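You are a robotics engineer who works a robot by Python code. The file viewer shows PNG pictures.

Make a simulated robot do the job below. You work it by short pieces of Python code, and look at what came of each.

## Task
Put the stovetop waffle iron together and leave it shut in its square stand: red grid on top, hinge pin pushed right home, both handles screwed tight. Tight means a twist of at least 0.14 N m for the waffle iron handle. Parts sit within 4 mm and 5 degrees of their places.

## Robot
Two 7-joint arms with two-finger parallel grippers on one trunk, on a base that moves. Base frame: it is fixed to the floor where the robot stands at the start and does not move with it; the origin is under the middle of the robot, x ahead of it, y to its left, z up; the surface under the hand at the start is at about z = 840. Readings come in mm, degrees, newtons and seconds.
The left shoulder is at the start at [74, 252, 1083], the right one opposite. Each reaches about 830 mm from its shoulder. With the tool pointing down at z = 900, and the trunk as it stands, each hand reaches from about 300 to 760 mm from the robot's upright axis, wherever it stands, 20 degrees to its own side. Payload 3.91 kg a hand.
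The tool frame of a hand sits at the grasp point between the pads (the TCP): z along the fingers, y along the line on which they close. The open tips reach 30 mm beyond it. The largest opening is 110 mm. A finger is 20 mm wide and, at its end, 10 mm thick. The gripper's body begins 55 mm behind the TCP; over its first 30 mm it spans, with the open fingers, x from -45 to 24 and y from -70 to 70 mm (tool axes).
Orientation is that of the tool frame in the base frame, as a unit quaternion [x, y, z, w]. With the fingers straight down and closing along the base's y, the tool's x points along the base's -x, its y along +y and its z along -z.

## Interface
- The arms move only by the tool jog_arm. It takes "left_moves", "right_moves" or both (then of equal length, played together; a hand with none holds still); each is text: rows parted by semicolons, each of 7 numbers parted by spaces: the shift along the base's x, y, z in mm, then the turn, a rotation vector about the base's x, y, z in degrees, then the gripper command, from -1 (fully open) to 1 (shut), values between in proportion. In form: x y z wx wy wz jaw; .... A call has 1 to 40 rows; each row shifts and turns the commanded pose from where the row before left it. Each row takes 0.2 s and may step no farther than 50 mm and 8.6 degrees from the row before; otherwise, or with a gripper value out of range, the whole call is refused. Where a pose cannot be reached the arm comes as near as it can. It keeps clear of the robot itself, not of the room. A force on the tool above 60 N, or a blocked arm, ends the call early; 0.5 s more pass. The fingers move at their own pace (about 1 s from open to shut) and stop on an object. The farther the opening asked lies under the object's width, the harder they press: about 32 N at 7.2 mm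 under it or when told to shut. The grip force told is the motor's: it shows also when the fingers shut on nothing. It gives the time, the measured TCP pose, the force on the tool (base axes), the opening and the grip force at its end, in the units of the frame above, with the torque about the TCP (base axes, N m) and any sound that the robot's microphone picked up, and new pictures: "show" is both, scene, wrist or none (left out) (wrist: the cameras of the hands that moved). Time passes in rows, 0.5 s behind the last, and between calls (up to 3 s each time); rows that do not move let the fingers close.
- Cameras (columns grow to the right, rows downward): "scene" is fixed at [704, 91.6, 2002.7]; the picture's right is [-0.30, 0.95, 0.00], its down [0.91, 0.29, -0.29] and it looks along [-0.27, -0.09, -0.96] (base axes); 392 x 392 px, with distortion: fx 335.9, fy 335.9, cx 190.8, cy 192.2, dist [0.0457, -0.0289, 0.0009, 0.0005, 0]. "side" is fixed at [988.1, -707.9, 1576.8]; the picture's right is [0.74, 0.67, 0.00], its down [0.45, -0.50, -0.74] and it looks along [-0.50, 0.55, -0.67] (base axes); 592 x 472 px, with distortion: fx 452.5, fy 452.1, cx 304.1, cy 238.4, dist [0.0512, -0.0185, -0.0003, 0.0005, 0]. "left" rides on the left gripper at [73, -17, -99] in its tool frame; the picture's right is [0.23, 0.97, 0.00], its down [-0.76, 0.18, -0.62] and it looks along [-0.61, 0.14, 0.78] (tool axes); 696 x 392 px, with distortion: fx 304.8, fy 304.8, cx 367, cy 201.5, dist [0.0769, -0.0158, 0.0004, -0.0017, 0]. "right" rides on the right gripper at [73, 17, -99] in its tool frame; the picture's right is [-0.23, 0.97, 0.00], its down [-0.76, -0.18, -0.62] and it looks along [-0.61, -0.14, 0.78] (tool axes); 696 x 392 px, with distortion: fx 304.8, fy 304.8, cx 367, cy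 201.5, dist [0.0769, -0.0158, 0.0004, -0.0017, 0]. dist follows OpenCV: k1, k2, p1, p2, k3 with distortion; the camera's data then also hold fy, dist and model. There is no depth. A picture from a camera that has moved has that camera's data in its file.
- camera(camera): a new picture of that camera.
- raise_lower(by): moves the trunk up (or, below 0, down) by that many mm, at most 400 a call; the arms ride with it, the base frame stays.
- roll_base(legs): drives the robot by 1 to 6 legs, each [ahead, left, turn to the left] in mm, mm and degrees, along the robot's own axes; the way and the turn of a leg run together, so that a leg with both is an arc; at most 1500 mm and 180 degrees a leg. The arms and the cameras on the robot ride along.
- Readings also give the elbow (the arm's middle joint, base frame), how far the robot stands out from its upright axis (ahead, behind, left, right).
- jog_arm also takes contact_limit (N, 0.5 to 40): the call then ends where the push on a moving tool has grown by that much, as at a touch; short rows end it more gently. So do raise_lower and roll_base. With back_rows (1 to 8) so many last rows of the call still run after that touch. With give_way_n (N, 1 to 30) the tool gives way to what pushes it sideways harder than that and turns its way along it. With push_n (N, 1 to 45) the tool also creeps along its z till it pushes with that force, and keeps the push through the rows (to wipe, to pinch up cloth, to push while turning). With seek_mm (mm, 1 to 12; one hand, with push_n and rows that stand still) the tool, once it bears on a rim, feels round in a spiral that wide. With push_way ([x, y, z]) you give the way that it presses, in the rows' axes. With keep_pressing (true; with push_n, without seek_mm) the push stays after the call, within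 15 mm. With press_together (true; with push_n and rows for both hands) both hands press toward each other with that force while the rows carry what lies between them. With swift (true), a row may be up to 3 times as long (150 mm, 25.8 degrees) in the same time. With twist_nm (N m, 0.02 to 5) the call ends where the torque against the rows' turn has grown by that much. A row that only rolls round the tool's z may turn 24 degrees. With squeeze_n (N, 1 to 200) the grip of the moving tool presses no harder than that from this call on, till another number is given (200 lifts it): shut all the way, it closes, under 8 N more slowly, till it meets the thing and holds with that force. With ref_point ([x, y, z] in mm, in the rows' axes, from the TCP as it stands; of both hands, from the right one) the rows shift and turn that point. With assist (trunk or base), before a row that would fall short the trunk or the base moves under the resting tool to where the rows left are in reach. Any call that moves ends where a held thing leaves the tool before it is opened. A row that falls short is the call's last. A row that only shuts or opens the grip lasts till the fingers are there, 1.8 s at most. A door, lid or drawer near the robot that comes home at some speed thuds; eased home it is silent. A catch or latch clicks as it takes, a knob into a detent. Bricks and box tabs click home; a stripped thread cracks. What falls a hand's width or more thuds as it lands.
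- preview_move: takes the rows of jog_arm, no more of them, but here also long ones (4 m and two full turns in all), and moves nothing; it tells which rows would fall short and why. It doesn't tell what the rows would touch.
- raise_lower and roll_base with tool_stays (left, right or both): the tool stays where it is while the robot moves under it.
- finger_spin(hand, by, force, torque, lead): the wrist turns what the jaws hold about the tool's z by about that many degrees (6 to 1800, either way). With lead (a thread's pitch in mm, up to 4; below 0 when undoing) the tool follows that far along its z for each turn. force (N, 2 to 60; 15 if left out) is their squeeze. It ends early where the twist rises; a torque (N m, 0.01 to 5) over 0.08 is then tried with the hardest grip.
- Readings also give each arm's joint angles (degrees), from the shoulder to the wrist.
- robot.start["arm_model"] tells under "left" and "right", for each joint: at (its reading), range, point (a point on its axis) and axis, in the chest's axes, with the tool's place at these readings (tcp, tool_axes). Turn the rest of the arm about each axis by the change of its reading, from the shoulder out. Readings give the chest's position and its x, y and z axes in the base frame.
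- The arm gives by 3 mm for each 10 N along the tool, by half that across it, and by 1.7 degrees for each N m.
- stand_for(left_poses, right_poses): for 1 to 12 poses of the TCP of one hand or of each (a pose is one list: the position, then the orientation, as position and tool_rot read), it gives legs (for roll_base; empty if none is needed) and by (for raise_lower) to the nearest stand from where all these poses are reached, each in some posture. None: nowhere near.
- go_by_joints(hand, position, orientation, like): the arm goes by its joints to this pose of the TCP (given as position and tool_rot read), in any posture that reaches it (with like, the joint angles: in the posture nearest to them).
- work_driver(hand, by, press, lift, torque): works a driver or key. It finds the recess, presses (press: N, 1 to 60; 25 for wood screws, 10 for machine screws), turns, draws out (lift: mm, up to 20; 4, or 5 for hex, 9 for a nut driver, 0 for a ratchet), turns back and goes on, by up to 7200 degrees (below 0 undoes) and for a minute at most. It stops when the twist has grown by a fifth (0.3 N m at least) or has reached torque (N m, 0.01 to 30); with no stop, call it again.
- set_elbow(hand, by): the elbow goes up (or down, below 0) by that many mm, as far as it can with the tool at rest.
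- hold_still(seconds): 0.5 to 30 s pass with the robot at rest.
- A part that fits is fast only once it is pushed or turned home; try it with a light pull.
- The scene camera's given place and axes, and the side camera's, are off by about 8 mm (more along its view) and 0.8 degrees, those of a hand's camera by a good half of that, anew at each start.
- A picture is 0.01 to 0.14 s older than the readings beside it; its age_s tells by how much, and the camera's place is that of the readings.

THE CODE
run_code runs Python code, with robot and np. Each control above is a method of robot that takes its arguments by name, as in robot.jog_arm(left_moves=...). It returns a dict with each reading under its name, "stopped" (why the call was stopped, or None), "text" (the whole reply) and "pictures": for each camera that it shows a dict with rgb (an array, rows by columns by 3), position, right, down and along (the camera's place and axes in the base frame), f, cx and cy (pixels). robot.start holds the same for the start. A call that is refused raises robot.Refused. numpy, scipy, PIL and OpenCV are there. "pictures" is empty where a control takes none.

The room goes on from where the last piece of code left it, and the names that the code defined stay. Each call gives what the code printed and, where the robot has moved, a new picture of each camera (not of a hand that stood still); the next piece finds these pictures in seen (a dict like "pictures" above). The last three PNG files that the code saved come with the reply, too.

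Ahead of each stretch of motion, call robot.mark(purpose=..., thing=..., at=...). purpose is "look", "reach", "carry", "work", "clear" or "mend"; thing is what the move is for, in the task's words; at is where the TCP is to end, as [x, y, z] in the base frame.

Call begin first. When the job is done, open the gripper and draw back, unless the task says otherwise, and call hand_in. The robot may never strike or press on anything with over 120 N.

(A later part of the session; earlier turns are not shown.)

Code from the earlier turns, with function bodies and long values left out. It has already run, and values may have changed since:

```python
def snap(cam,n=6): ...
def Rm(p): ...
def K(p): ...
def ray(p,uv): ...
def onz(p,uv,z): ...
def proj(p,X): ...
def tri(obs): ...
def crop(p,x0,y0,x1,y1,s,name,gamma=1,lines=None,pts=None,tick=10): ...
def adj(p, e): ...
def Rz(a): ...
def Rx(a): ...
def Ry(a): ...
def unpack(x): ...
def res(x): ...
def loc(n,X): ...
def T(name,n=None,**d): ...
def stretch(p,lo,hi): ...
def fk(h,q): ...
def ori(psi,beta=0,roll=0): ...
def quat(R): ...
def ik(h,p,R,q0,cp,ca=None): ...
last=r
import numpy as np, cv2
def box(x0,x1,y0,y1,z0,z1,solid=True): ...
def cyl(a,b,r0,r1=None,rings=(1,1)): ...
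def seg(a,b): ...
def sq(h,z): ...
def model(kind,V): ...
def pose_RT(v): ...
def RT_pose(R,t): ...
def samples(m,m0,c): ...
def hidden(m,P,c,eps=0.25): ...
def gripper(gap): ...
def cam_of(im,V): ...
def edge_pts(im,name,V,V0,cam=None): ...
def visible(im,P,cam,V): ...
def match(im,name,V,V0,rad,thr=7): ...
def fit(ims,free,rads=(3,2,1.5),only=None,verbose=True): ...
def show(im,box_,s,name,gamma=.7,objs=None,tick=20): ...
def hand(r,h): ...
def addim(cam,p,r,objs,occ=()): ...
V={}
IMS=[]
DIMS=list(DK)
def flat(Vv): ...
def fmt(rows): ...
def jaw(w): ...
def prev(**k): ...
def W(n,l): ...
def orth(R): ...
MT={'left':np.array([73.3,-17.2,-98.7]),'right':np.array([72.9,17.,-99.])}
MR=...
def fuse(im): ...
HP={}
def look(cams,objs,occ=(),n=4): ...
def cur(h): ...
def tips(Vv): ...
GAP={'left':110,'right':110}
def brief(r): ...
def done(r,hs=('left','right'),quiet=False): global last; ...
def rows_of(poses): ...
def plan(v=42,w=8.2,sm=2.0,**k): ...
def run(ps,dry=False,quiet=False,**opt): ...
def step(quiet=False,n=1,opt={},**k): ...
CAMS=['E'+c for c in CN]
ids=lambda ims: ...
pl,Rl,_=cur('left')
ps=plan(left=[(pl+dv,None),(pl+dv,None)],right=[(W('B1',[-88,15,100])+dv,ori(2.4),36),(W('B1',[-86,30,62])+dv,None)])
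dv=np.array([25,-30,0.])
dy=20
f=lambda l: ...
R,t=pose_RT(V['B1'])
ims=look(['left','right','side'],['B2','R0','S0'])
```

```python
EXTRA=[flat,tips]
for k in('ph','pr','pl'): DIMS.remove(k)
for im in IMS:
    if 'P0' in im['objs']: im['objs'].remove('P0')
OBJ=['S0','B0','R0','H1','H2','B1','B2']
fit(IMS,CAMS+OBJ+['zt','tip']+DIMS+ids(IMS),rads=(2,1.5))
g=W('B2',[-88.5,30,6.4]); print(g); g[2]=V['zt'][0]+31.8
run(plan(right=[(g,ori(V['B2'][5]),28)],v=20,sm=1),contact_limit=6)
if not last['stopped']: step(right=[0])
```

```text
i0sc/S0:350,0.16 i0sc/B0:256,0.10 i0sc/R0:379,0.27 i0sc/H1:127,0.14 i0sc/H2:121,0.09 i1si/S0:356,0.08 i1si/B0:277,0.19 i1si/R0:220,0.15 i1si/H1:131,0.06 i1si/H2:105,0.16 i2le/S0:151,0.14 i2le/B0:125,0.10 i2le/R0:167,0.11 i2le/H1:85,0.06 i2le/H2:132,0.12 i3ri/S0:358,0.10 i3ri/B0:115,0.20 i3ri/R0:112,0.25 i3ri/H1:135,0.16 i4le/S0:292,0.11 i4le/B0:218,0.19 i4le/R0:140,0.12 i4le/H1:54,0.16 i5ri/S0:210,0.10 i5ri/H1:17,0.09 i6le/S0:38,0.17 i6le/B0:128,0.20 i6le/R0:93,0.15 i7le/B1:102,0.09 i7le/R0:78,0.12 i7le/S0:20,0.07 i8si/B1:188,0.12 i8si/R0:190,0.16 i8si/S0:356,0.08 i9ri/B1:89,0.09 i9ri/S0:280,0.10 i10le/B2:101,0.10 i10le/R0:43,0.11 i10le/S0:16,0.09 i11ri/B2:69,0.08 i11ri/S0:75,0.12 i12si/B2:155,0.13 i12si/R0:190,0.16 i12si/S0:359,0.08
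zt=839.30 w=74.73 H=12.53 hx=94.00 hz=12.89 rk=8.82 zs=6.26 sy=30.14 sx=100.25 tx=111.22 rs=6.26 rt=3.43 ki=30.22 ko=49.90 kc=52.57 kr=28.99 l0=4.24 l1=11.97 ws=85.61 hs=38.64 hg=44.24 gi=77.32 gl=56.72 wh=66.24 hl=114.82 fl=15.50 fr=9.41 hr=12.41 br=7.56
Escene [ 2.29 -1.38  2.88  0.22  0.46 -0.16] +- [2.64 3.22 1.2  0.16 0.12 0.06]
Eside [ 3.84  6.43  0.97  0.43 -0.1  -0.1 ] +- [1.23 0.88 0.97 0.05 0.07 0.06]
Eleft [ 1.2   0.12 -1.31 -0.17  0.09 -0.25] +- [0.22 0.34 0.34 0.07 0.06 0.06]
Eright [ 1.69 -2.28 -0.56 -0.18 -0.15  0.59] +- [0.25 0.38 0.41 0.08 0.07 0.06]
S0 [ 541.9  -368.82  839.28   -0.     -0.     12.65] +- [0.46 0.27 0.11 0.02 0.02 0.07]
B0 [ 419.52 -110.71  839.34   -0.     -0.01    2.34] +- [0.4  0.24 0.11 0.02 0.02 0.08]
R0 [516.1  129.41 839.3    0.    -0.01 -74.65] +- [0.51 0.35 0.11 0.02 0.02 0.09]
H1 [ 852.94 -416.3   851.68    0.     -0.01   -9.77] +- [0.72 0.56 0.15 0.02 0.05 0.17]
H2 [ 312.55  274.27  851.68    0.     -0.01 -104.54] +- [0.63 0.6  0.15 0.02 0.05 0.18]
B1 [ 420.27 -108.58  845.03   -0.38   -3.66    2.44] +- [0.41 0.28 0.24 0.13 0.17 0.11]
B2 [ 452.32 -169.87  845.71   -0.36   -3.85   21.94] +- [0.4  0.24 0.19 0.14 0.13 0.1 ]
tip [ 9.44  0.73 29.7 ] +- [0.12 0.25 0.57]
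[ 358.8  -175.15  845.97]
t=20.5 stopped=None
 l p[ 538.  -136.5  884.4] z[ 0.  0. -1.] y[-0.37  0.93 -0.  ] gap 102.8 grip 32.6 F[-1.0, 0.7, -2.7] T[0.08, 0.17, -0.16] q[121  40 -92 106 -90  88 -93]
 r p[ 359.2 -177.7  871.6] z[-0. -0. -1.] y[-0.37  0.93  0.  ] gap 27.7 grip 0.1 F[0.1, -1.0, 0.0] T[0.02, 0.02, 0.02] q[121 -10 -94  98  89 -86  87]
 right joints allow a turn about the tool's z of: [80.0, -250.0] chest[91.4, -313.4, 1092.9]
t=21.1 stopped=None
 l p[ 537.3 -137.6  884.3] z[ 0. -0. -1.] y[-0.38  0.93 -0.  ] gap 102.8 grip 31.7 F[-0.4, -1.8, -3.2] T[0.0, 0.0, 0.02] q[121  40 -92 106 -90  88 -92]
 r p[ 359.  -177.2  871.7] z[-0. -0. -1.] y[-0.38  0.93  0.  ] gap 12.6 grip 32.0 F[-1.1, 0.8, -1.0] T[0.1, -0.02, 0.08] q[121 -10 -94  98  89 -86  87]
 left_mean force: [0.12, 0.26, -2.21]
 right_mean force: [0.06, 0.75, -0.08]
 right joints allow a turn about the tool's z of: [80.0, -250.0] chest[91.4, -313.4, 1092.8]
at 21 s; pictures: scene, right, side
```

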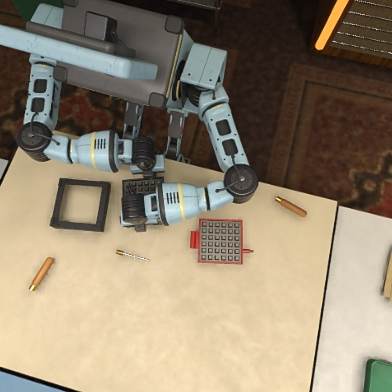

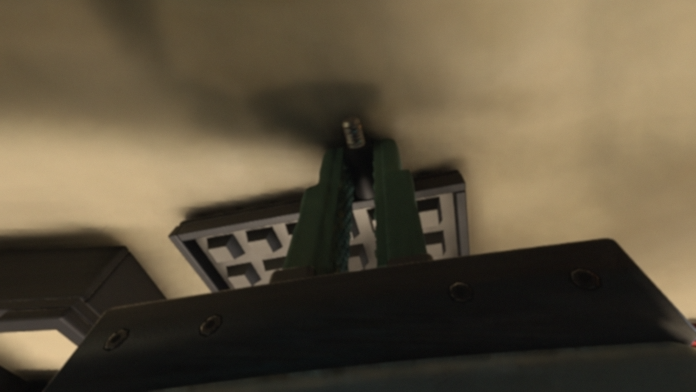

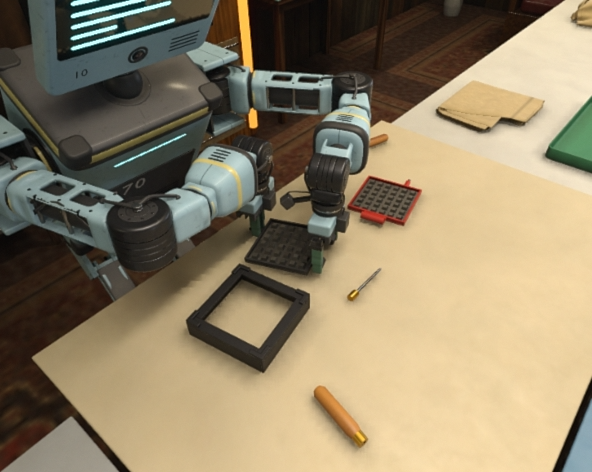

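```python
EXTRA=[]
def measure(new,guess,cams,others,rads=(5,3,2,1.5),occ=(),free=()):
    V[new]=np.array(guess,float); ims=look(cams,[new]+list(others),occ); fit(ims,[new]+list(free)+ids(ims),rads=rads); print([V[i] for i in ids(ims)])
    for im in ims:
        if im['cam'] in MT:
            h=im['cam']; c=adj(im['p'],V[im['id']]); R=orth(Rm(c).T@MR[h]); HP[h]=(c['position']-R@MT[h],R,im['hands'][h][2])
    return ims
def plan_obj(R0,t0,wps,hs,**k):
    HP['o']=(t0,R0,0); GAP['o']=0; po=plan(o=wps,**k)['o']; out={}
    for h in hs:
        p,R,_=cur(h); out[h]=[(t+Ro@R0.T@(p-t0),Ro@R0.T@R,GAP[h]) for t,Ro,_ in po]
    return out
ims=measure('B3',V['B2'],['left','right','side'],['S0','R0'])
crop(ims[1]['p'],320,100,400,170,14,'b.png',.5)
RS,tS=pose_RT(V['S0']); R,t=pose_RT(V['B3']); hs_=V['hs'][0]
ps=plan_obj(R,t,[(t+[3,-5,62],Rz(21)),(W('S0',[0,0,hs_+28]),RS),(W('S0',[0,0,hs_+14]),RS)],['left','right'],v=30,sm=2.5)
robot.mark(purpose="carry",thing="black grid",at=list(W('S0',[91,-1.2,72]).round()))
run(ps)
ims=measure('B4',V['S0']+[0,0,hs_+13,0,0,0],['left','right','side'],['S0'])
show(ims[0],(100,0,696,300),2.5,'a.png',.5); show(ims[1],(50,50,646,350),2.5,'c.png',.5)
```

```text
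i13le/B3:101,0.11 i13le/S0:16,0.19 i13le/R0:41,0.13 i14ri/B3:65,0.19 i14ri/S0:24,0.09 i15si/B3:136,0.12 i15si/S0:357,0.09 i15si/R0:190,0.16

B3 [ 452.83 -171.24  845.86   -0.5    -3.83   22.38] +- [0.14 0.14 0.12 0.13 0.11 0.08]
[array([-0.39,  0.88,  0.31,  0.12,  0.11,  0.04]), array([-0.21, -0.33,  0.34, -0.06, -0.01, -0.  ])]
t=24.4 stopped=None
 l p[ 633.5 -347.8  926.1] z[-0.07 -0.01 -1.  ] y[-0.22  0.97  0.  ] gap 102.8 grip 31.6 F[1.2, 0.2, -2.9] T[0.02, 0.06, -0.03] q[ 124   -5  -90   48  -84   94 -114]
 r p[ 450.5 -357.2  920.9] z[-0.07 -0.   -1.  ] y[-0.22  0.98  0.01] gap 12.5 grip 32.2 F[-0.6, -0.2, -3.5] T[0.07, 0.08, 0.04] q[122  22 -86 111  97 -94  77]
 left joints allow a turn about the tool's z of: [50.0, -290.0]
 right joints allow a turn about the tool's z of: [90.0, -250.0] chest[92.0, -315.0, 1091.4]
i16le/B4:103,0.17 i16le/S0:35,0.09 i17ri/B4:50,0.12 i17ri/S0:67,0.11 i18si/B4:89,0.07 i18si/S0:117,0.05

B4 [ 542.09 -367.91  891.68    0.44   -0.51   12.82] +- [0.14 0.13 0.24 0.16 0.13 0.08]
[array([-0.18,  0.08, -0.24,  0.04,  0.04, -0.03]), array([-0.48,  0.05,  0.34, -0.  ,  0.12,  0.  ])]
at 24 s; pictures: scene, right, left, side, b.png, a.png, c.png
```

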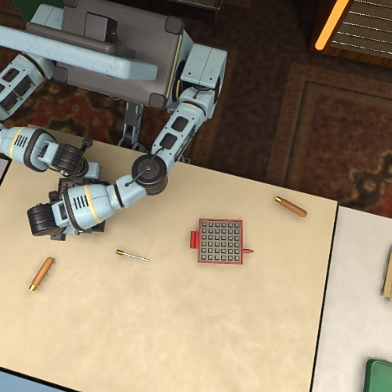

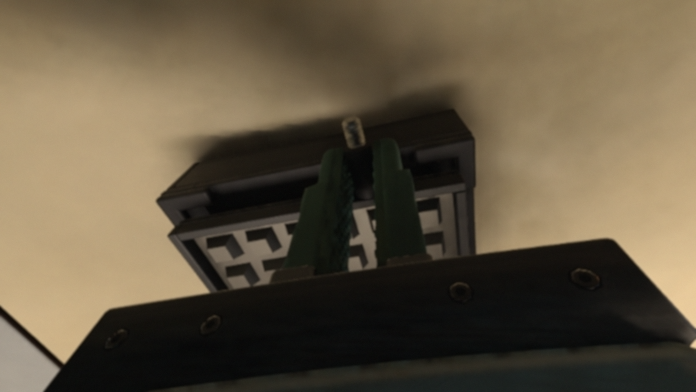

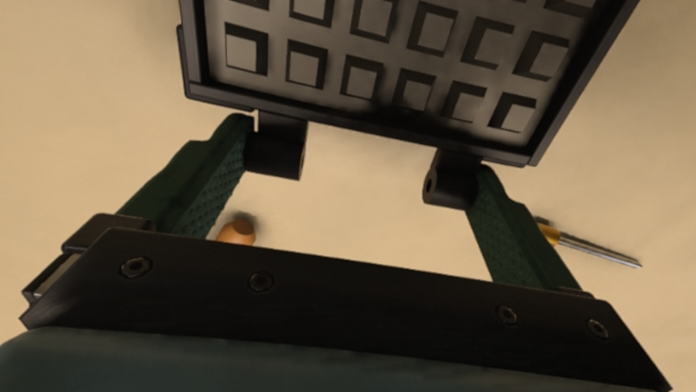

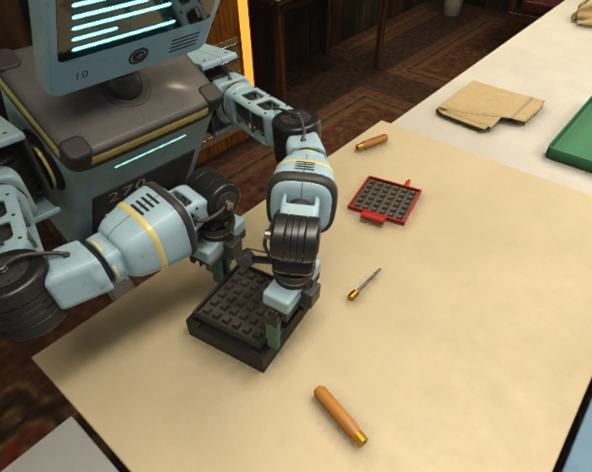

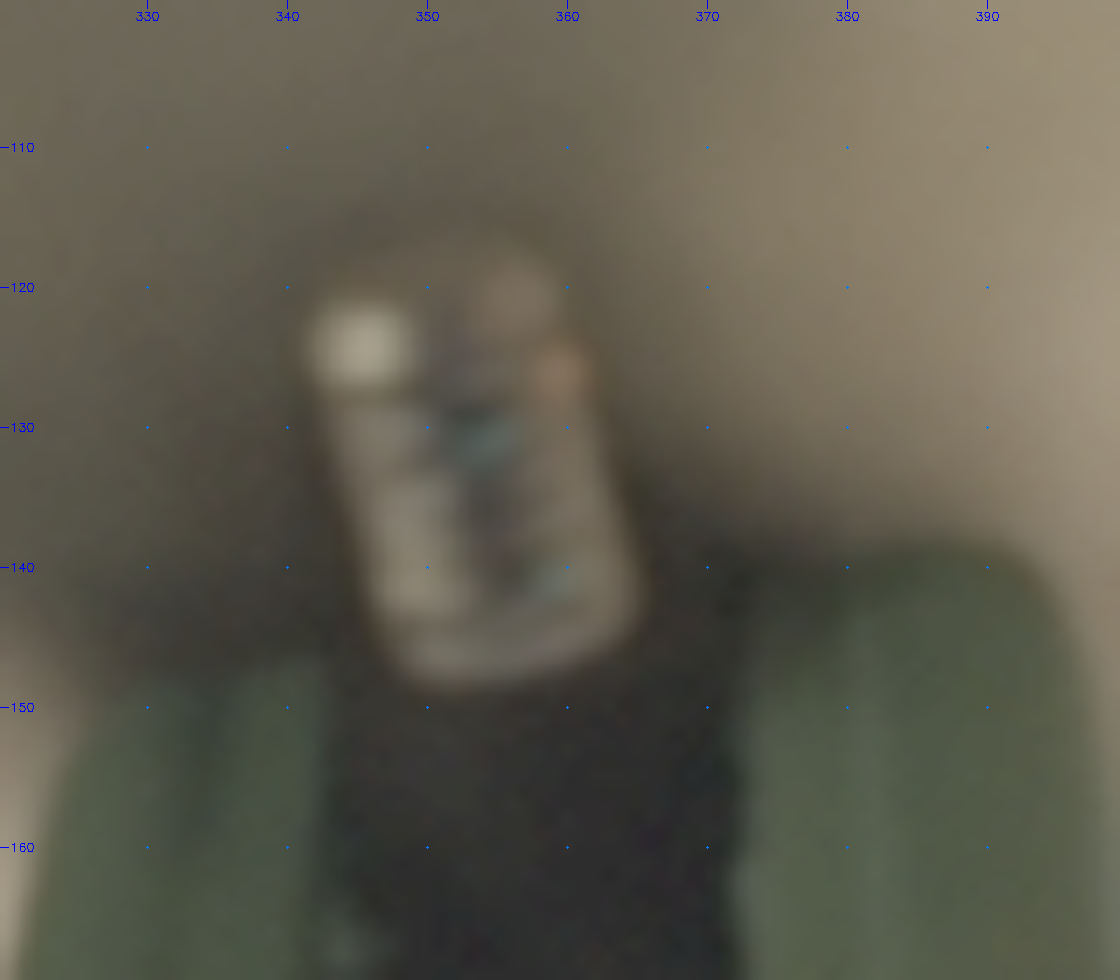

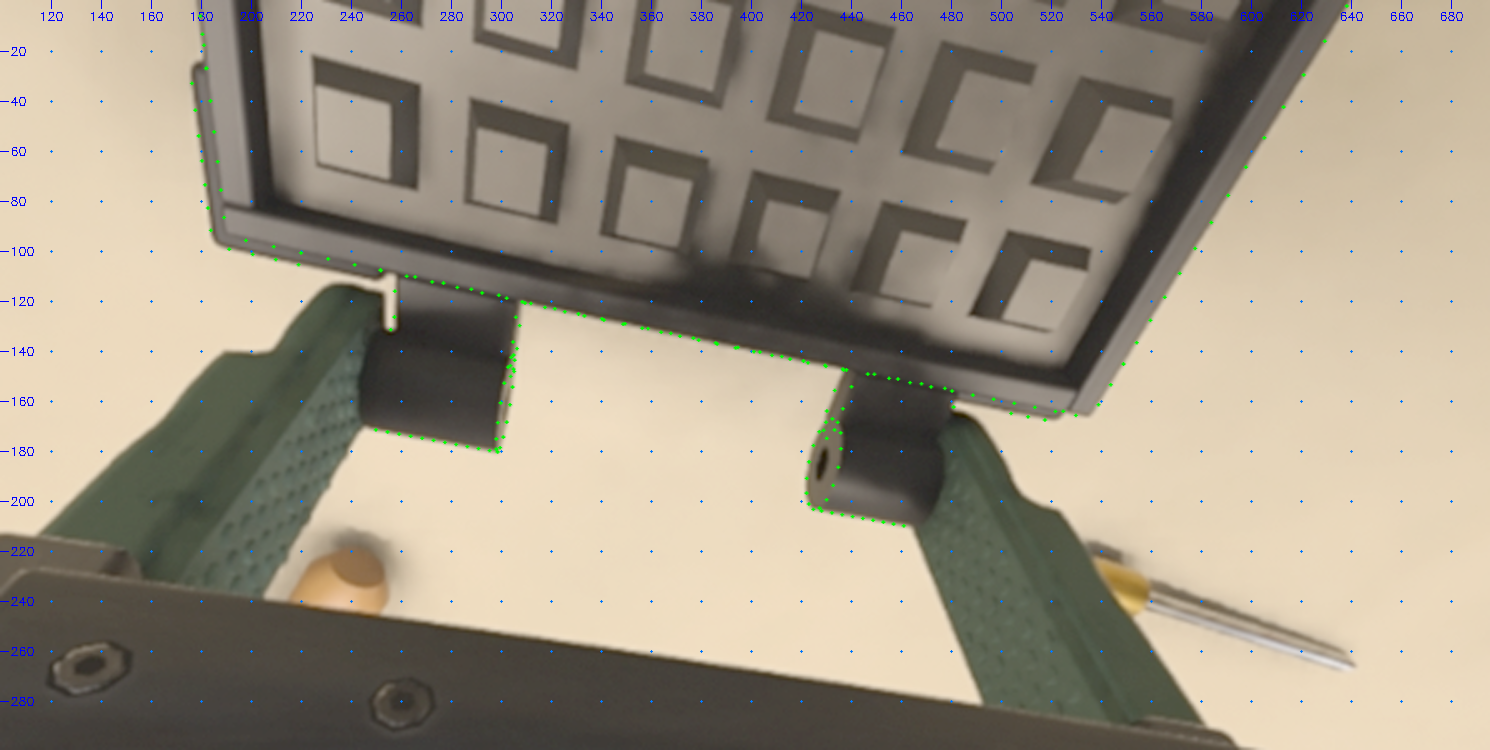

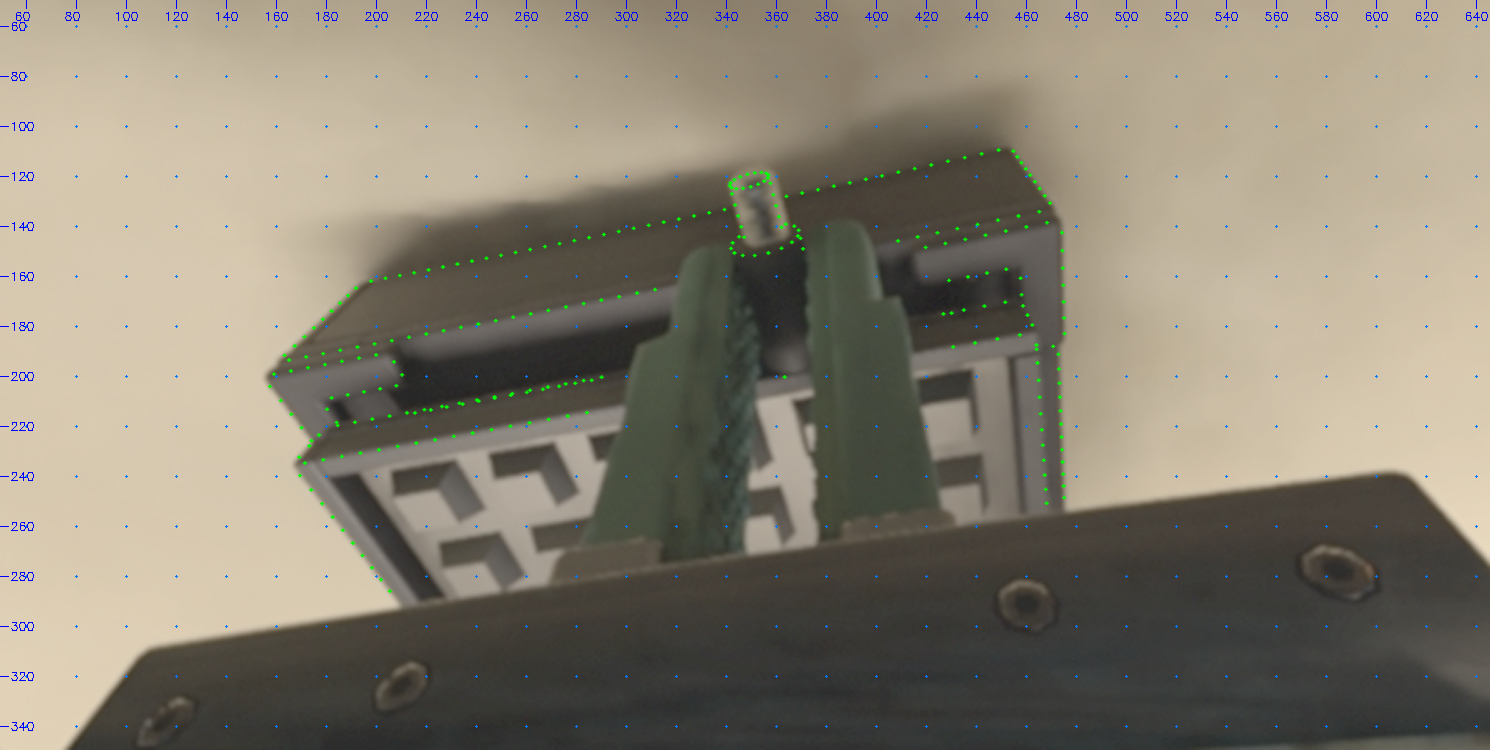

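```python
V['rt']=np.array([3.9]); DIMS.remove('rt')
def L_(n,X):
    R,t=pose_RT(V[n]); return (np.array(X)-t)@R
for h in('left','right'):
    p,R,g=cur(h); print(h,[L_('B4',p+R@np.array([sx*10,sy*(g/2+10),30])) for sx in(-1,1) for sy in(-1,1)])
R,t=pose_RT(V['B4'])
run(plan_obj(R,t,[(W('S0',[0,0,hs_+7]),RS),(W('S0',[0,0,hs_-0.5]),RS)],['left','right'],v=4,sm=1),contact_limit=6)
ims=measure('B5',V['S0']+[0,0,hs_,0,0,0],['left','right','side'],['S0'])
```

```text
left [array([100.93, -62.96,   2.32]), array([101.34,  59.83,   1.79]), array([ 80.99, -62.89,   3.91]), array([81.4 , 59.91,  3.39])]
right [array([-78.69,  14.44,  -1.  ]), array([-78.51,  46.94,  -0.9 ]), array([-98.63,  14.54,   0.6 ]), array([-98.45,  47.04,   0.7 ])]
t=25.9 stopped=stopped in row 5 (left hand): the force on the tool changed by as much as was asked; the commanded pose now lies on the row's line, as far along as the tool got
 l p[ 632.4 -349.8  916.2] z[-0.07 -0.02 -1.  ] y[-0.21  0.98 -0.  ] gap 102.8 grip 32.2 F[0.6, 0.9, -2.1] T[0.04, 0.02, -0.04] q[ 124   -5  -90   48  -84   93 -115]
 r p[ 449.4 -358.3  912.7] z[-0.07 -0.02 -1.  ] y[-0.21  0.98 -0.  ] gap 12.5 grip 31.7 F[-0.2, -0.2, -2.2] T[0.03, -0.01, 0.02] q[122  22 -87 110  96 -94  77]
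 left joints allow a turn about the tool's z of: [50.0, -290.0]
 right joints allow a turn about the tool's z of: [90.0, -250.0]
 stopped in row 5 (left hand): the force on the tool changed by as much as was asked; the commanded pose now lies on the row's line, as far along as the tool got chest[92.0, -314.9, 1091.3]
i19le/B5:62,0.11 i19le/S0:31,0.14 i20ri/B5:46,0.09 i20ri/S0:79,0.12 i21si/B5:87,0.63 i21si/S0:123,0.06

B5 [ 544.29 -368.61  878.12    0.09   -0.32   12.44] +- [0.16 0.15 0.26 0.19 0.13 0.09]
[array([-0.36,  0.16, -0.2 ,  0.02,  0.08, -0.02]), array([ 0.02, -0.07,  0.26, -0.01,  0.  ,  0.02])]
at 26 s; pictures: scene, right, left, side
```

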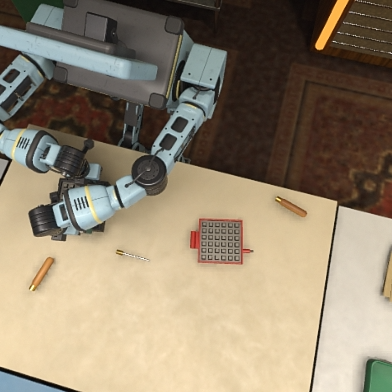

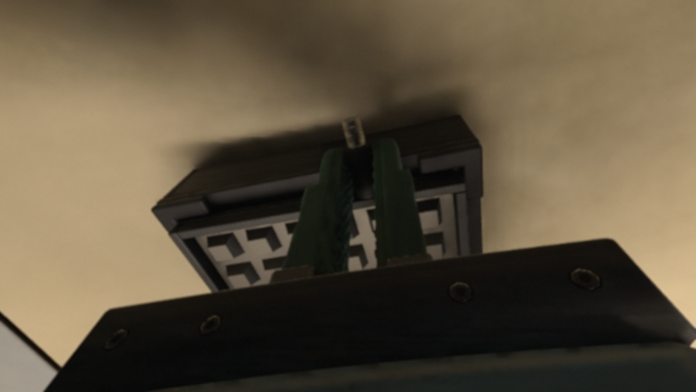

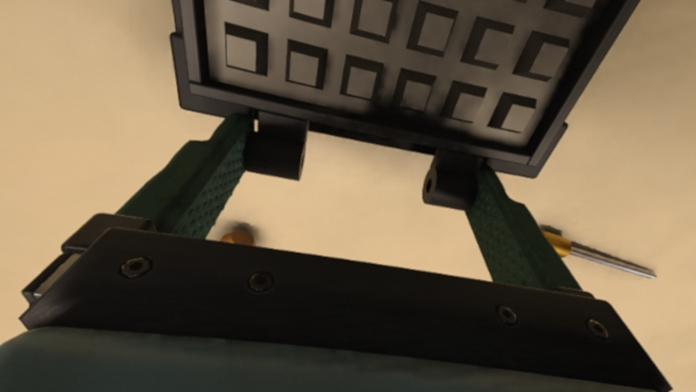

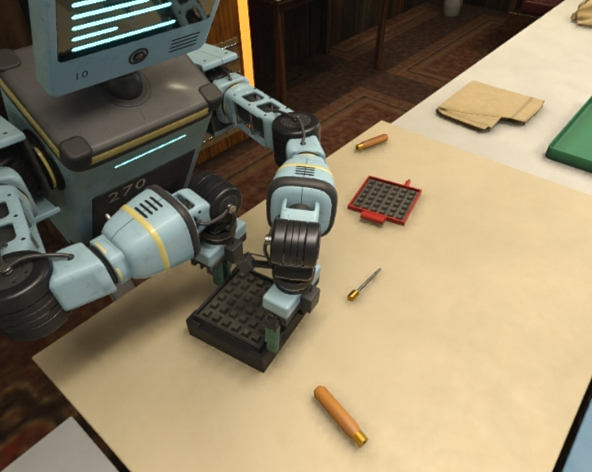

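```python
V['B5']=V['B4']+[-1.1,-1.5,-9,-.4,.3,-.2]
fit(ims,['B5']+ids(ims),rads=(2,1.5,1.5))
print([L_('S0',W('B5',[a*75,b*75,0])) for a in(-1,1) for b in(-1,1)])
for h in('left','right'):
    p,R,g=cur(h); print(h,[L_('S0',p+R@np.array([sx*10,sy*(g/2+10),30])) for sx in(-1,1) for sy in(-1,1)])
show(ims[0],(150,0,600,240),3.4,'a.png',.5); show(ims[1],(130,90,530,310),3.8,'c.png',.5); show(ims[2],(175,255,325,380),8,'b.png',.5)
```

```text
i19le/B5:85,0.22 i19le/S0:31,0.06 i20ri/B5:58,0.09 i20ri/S0:74,0.10 i21si/B5:61,0.22 i21si/S0:110,0.05

B5 [ 540.98 -368.95  883.27    0.28   -0.28   12.47] +- [0.16 0.13 0.26 0.17 0.13 0.08]
[array([-76.16, -74.69,  43.27]), array([-75.69,  75.31,  44.  ]), array([ 73.84, -75.16,  43.99]), array([74.31, 74.83, 44.73])]
left [array([ 99.79, -63.11,  46.79]), array([100.68,  59.69,  46.57]), array([ 79.85, -62.96,  48.29]), array([80.74, 59.84, 48.08])]
right [array([-79.19,  14.23,  42.38]), array([-78.92,  46.72,  42.22]), array([-99.12,  14.4 ,  43.96]), array([-98.86,  46.9 ,  43.8 ])]
at 26 s; pictures: a.png, c.png, b.png
```

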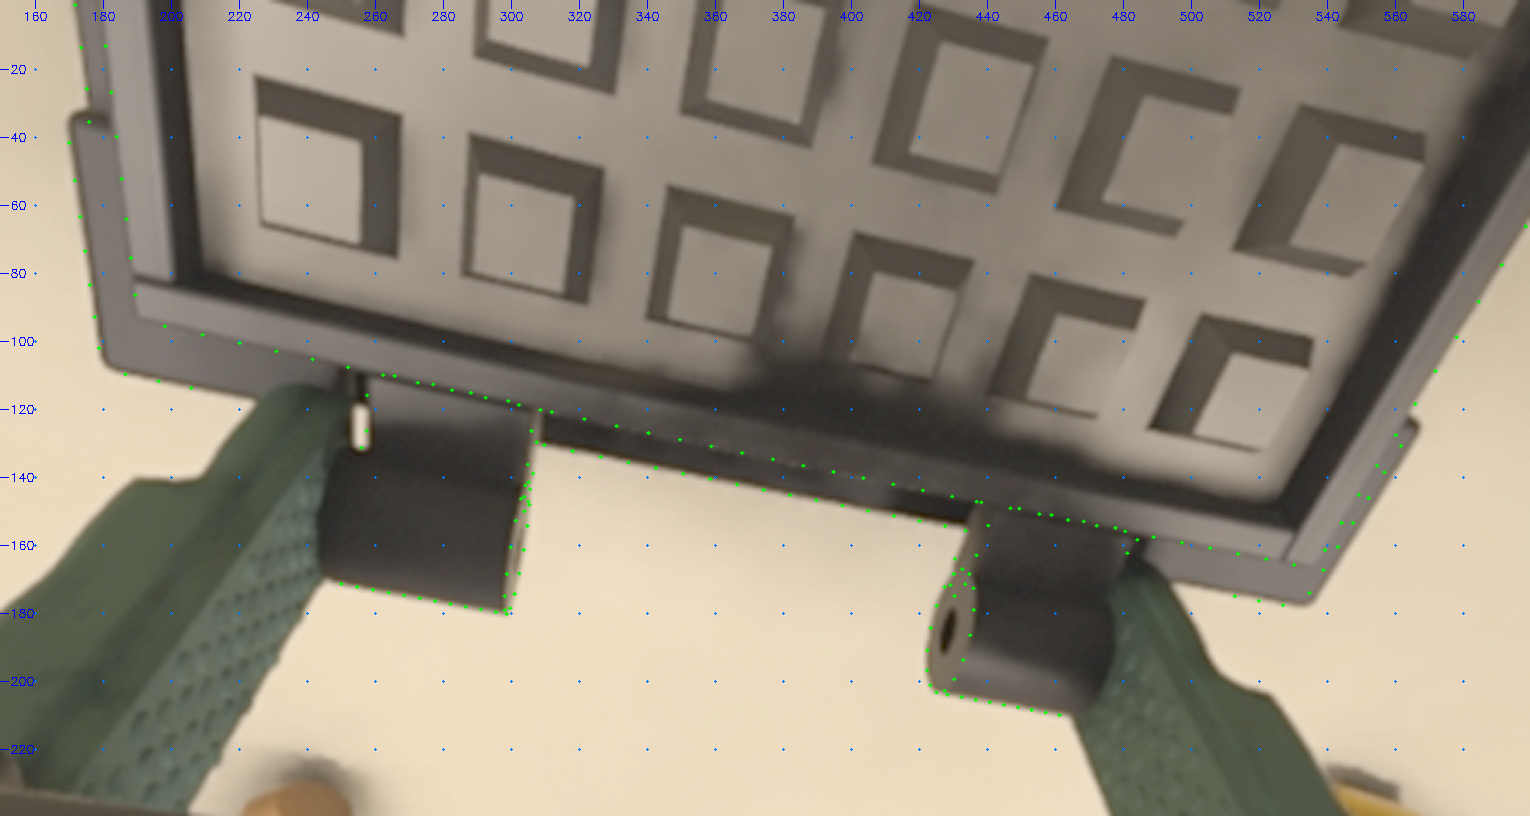

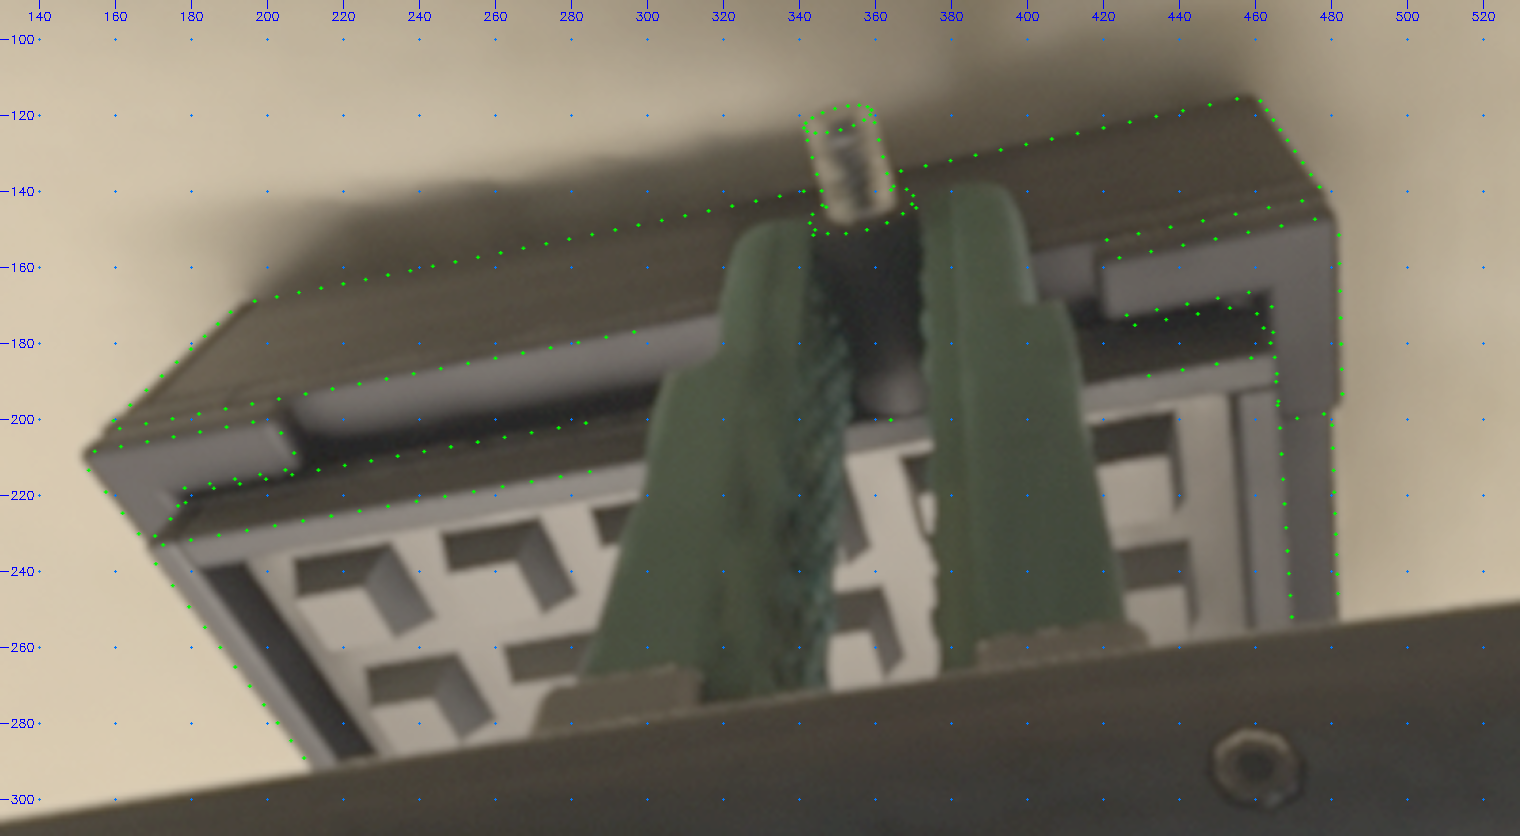

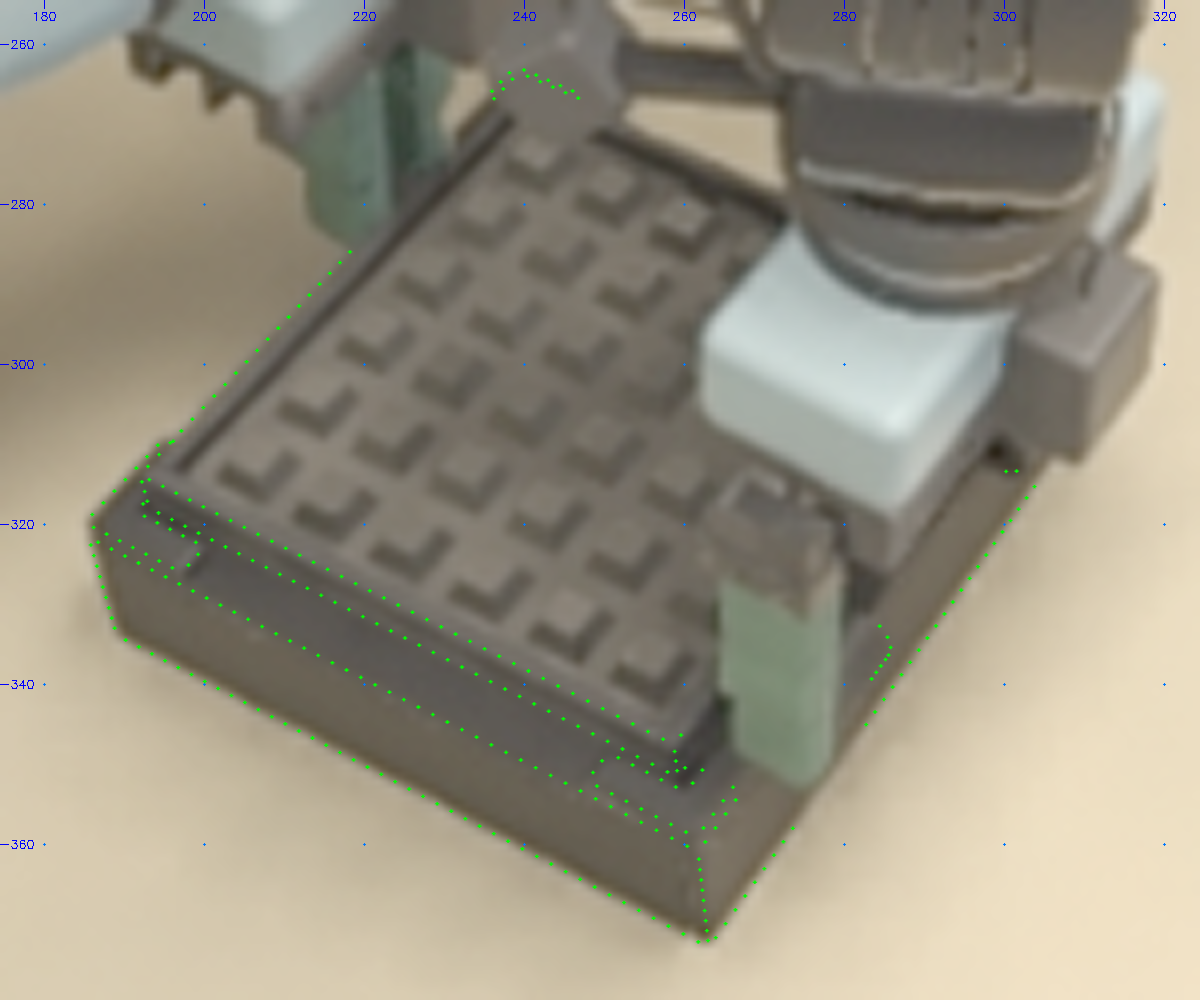

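```python
def nudge(opt={},still=3,n=1,quiet=False,**k):
    kw={}
    for h,x in k.items():
        x=np.r_[x,np.zeros(6-len(x))]; kw[h+'_moves']=fmt([np.r_[x/n,jaw(GAP[h])]]*n+[np.r_[np.zeros(6),jaw(GAP[h])]]*still)
    return done(robot.jog_arm(**kw,**opt),list(k),quiet)
def follow(n,h,old):
    p0,R0,_=old; p,R,_=hand(last,h); Ro,to=pose_RT(V[n]); return RT_pose(R@R0.T@Ro,p+R@R0.T@(to-p0))
old=hand(last,'right')
nudge(left=RS@[1,0,-4.2],right=RS@[1,0,-3.6],n=2)
ims=measure('B6',V['B5']+[1,.2,-3.5,0,0,0],['left','right','side'],['S0'],rads=(4,2,1.5))
print([L_('S0',W('B6',[a*75,b*75,0])) for a in(-1,1) for b in(-1,1)])
```

```text
t=26.9 stopped=None
 l p[ 632.1 -349.8  916.2] z[-0.07 -0.01 -1.  ] y[-0.21  0.98 -0.  ] gap 103.1 grip 32.3 F[-0.1, 0.9, 6.1] T[0.05, -0.09, -0.3] q[ 124   -5  -90   48  -84   93 -115]
 r p[ 448.7 -357.   910.3] z[-0.07 -0.02 -1.  ] y[-0.21  0.98 -0.01] gap 12.5 grip 31.9 F[0.8, -3.4, 0.8] T[-0.02, -0.21, 0.02] q[122  21 -87 111  95 -94  78]
 left_mean force: [-0.25, 1.54, 6.02]
 right_mean force: [0.36, -2.44, -0.05]
 left joints allow a turn about the tool's z of: [50.0, -290.0]
 right joints allow a turn about the tool's z of: [90.0, -250.0] chest[92.4, -315.9, 1092.5]
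i22le/B6:82,0.22 i22le/S0:39,0.16 i23ri/B6:62,0.11 i23ri/S0:82,0.13 i24si/B6:63,0.18 i24si/S0:123,0.06

B6 [ 541.03 -368.81  881.91    0.17   -0.96   12.3 ] +- [0.16 0.12 0.24 0.16 0.12 0.08]
[array([-0.67,  0.27,  0.07,  0.05,  0.12,  0.01]), array([-0.4 ,  0.16,  0.57,  0.01,  0.03,  0.04])]
[array([-76.29, -74.33,  41.15]), array([-75.37,  75.66,  41.59]), array([ 73.69, -75.26,  43.67]), array([74.61, 74.74, 44.11])]
at 27 s; pictures: scene, side
```

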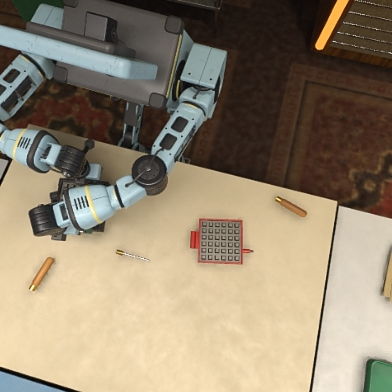

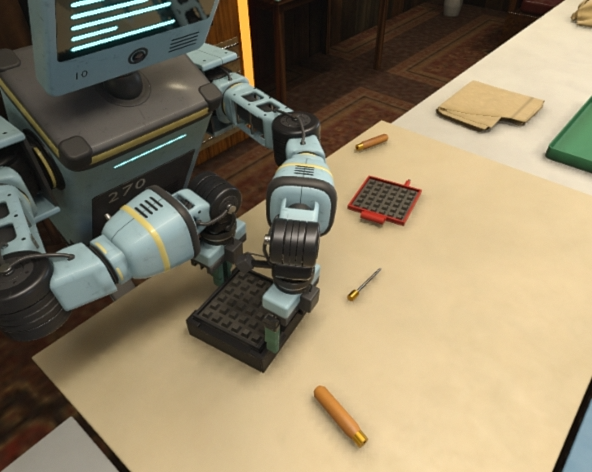

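```python
robot.mark(purpose="clear",thing="black grid",at=[632,-350,945])
GAP['left']=110
done(robot.jog_arm(left_moves="0 0 2.5 0 0 0 1; 0 0 0 0 0 0 -1; 0 0 2 0 0 0 -1; 0 0 10 0 0 0 -1; 0 0 15 0 0 0 -1"))
ims=measure('B7',V['S0']+[0,0,39.5,0,0,0],['left','right','side'],['S0'],rads=(5,3,2,1.5))
print([L_('S0',W('B7',[a*75,b*75,0])) for a in(-1,1) for b in(-1,1)])
show(ims[0],(150,0,600,240),3.4,'a.png',.5); show(ims[1],(130,90,530,310),3.8,'c.png',.5); show(ims[2],(175,255,325,380),8,'b.png',.5,objs=[])
```

```text
t=28.3 stopped=None
 l p[ 632.6 -351.1  942. ] z[-0.07 -0.02 -1.  ] y[-0.22  0.98 -0.  ] gap 110.0 grip 0.1 F[-0.7, -0.9, -0.3] T[-0.01, 0.0, 0.04] q[ 126   -5  -89   48  -83   95 -114]
 r p[ 448.7 -356.6  910.3] z[-0.07 -0.02 -1.  ] y[-0.21  0.98 -0.01] gap 12.5 grip 32.1 F[-0.1, -2.0, 1.3] T[0.04, -0.18, -0.04] q[122  21 -87 111  96 -94  78]
 left joints allow a turn about the tool's z of: [50.0, -290.0] chest[92.8, -315.9, 1092.5]
i25le/B7:102,0.17 i25le/S0:68,0.18 i26ri/B7:58,0.11 i26ri/S0:74,0.11 i27si/B7:89,0.14 i27si/S0:152,0.07

B7 [ 541.23 -368.76  879.76   -0.03    0.09   12.11] +- [0.13 0.11 0.21 0.17 0.13 0.07]
[array([-0.24,  0.3 ,  0.72,  0.1 ,  0.06, -0.03]), array([-0.11,  0.11,  0.65,  0.02, -0.02,  0.04])]
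[array([-76.34, -74.09,  40.63]), array([-74.94,  75.9 ,  40.57]), array([ 73.65, -75.5 ,  40.4 ]), array([75.06, 74.49, 40.33])]
at 28 s; pictures: scene, left, side, a.png, c.png, b.png
```

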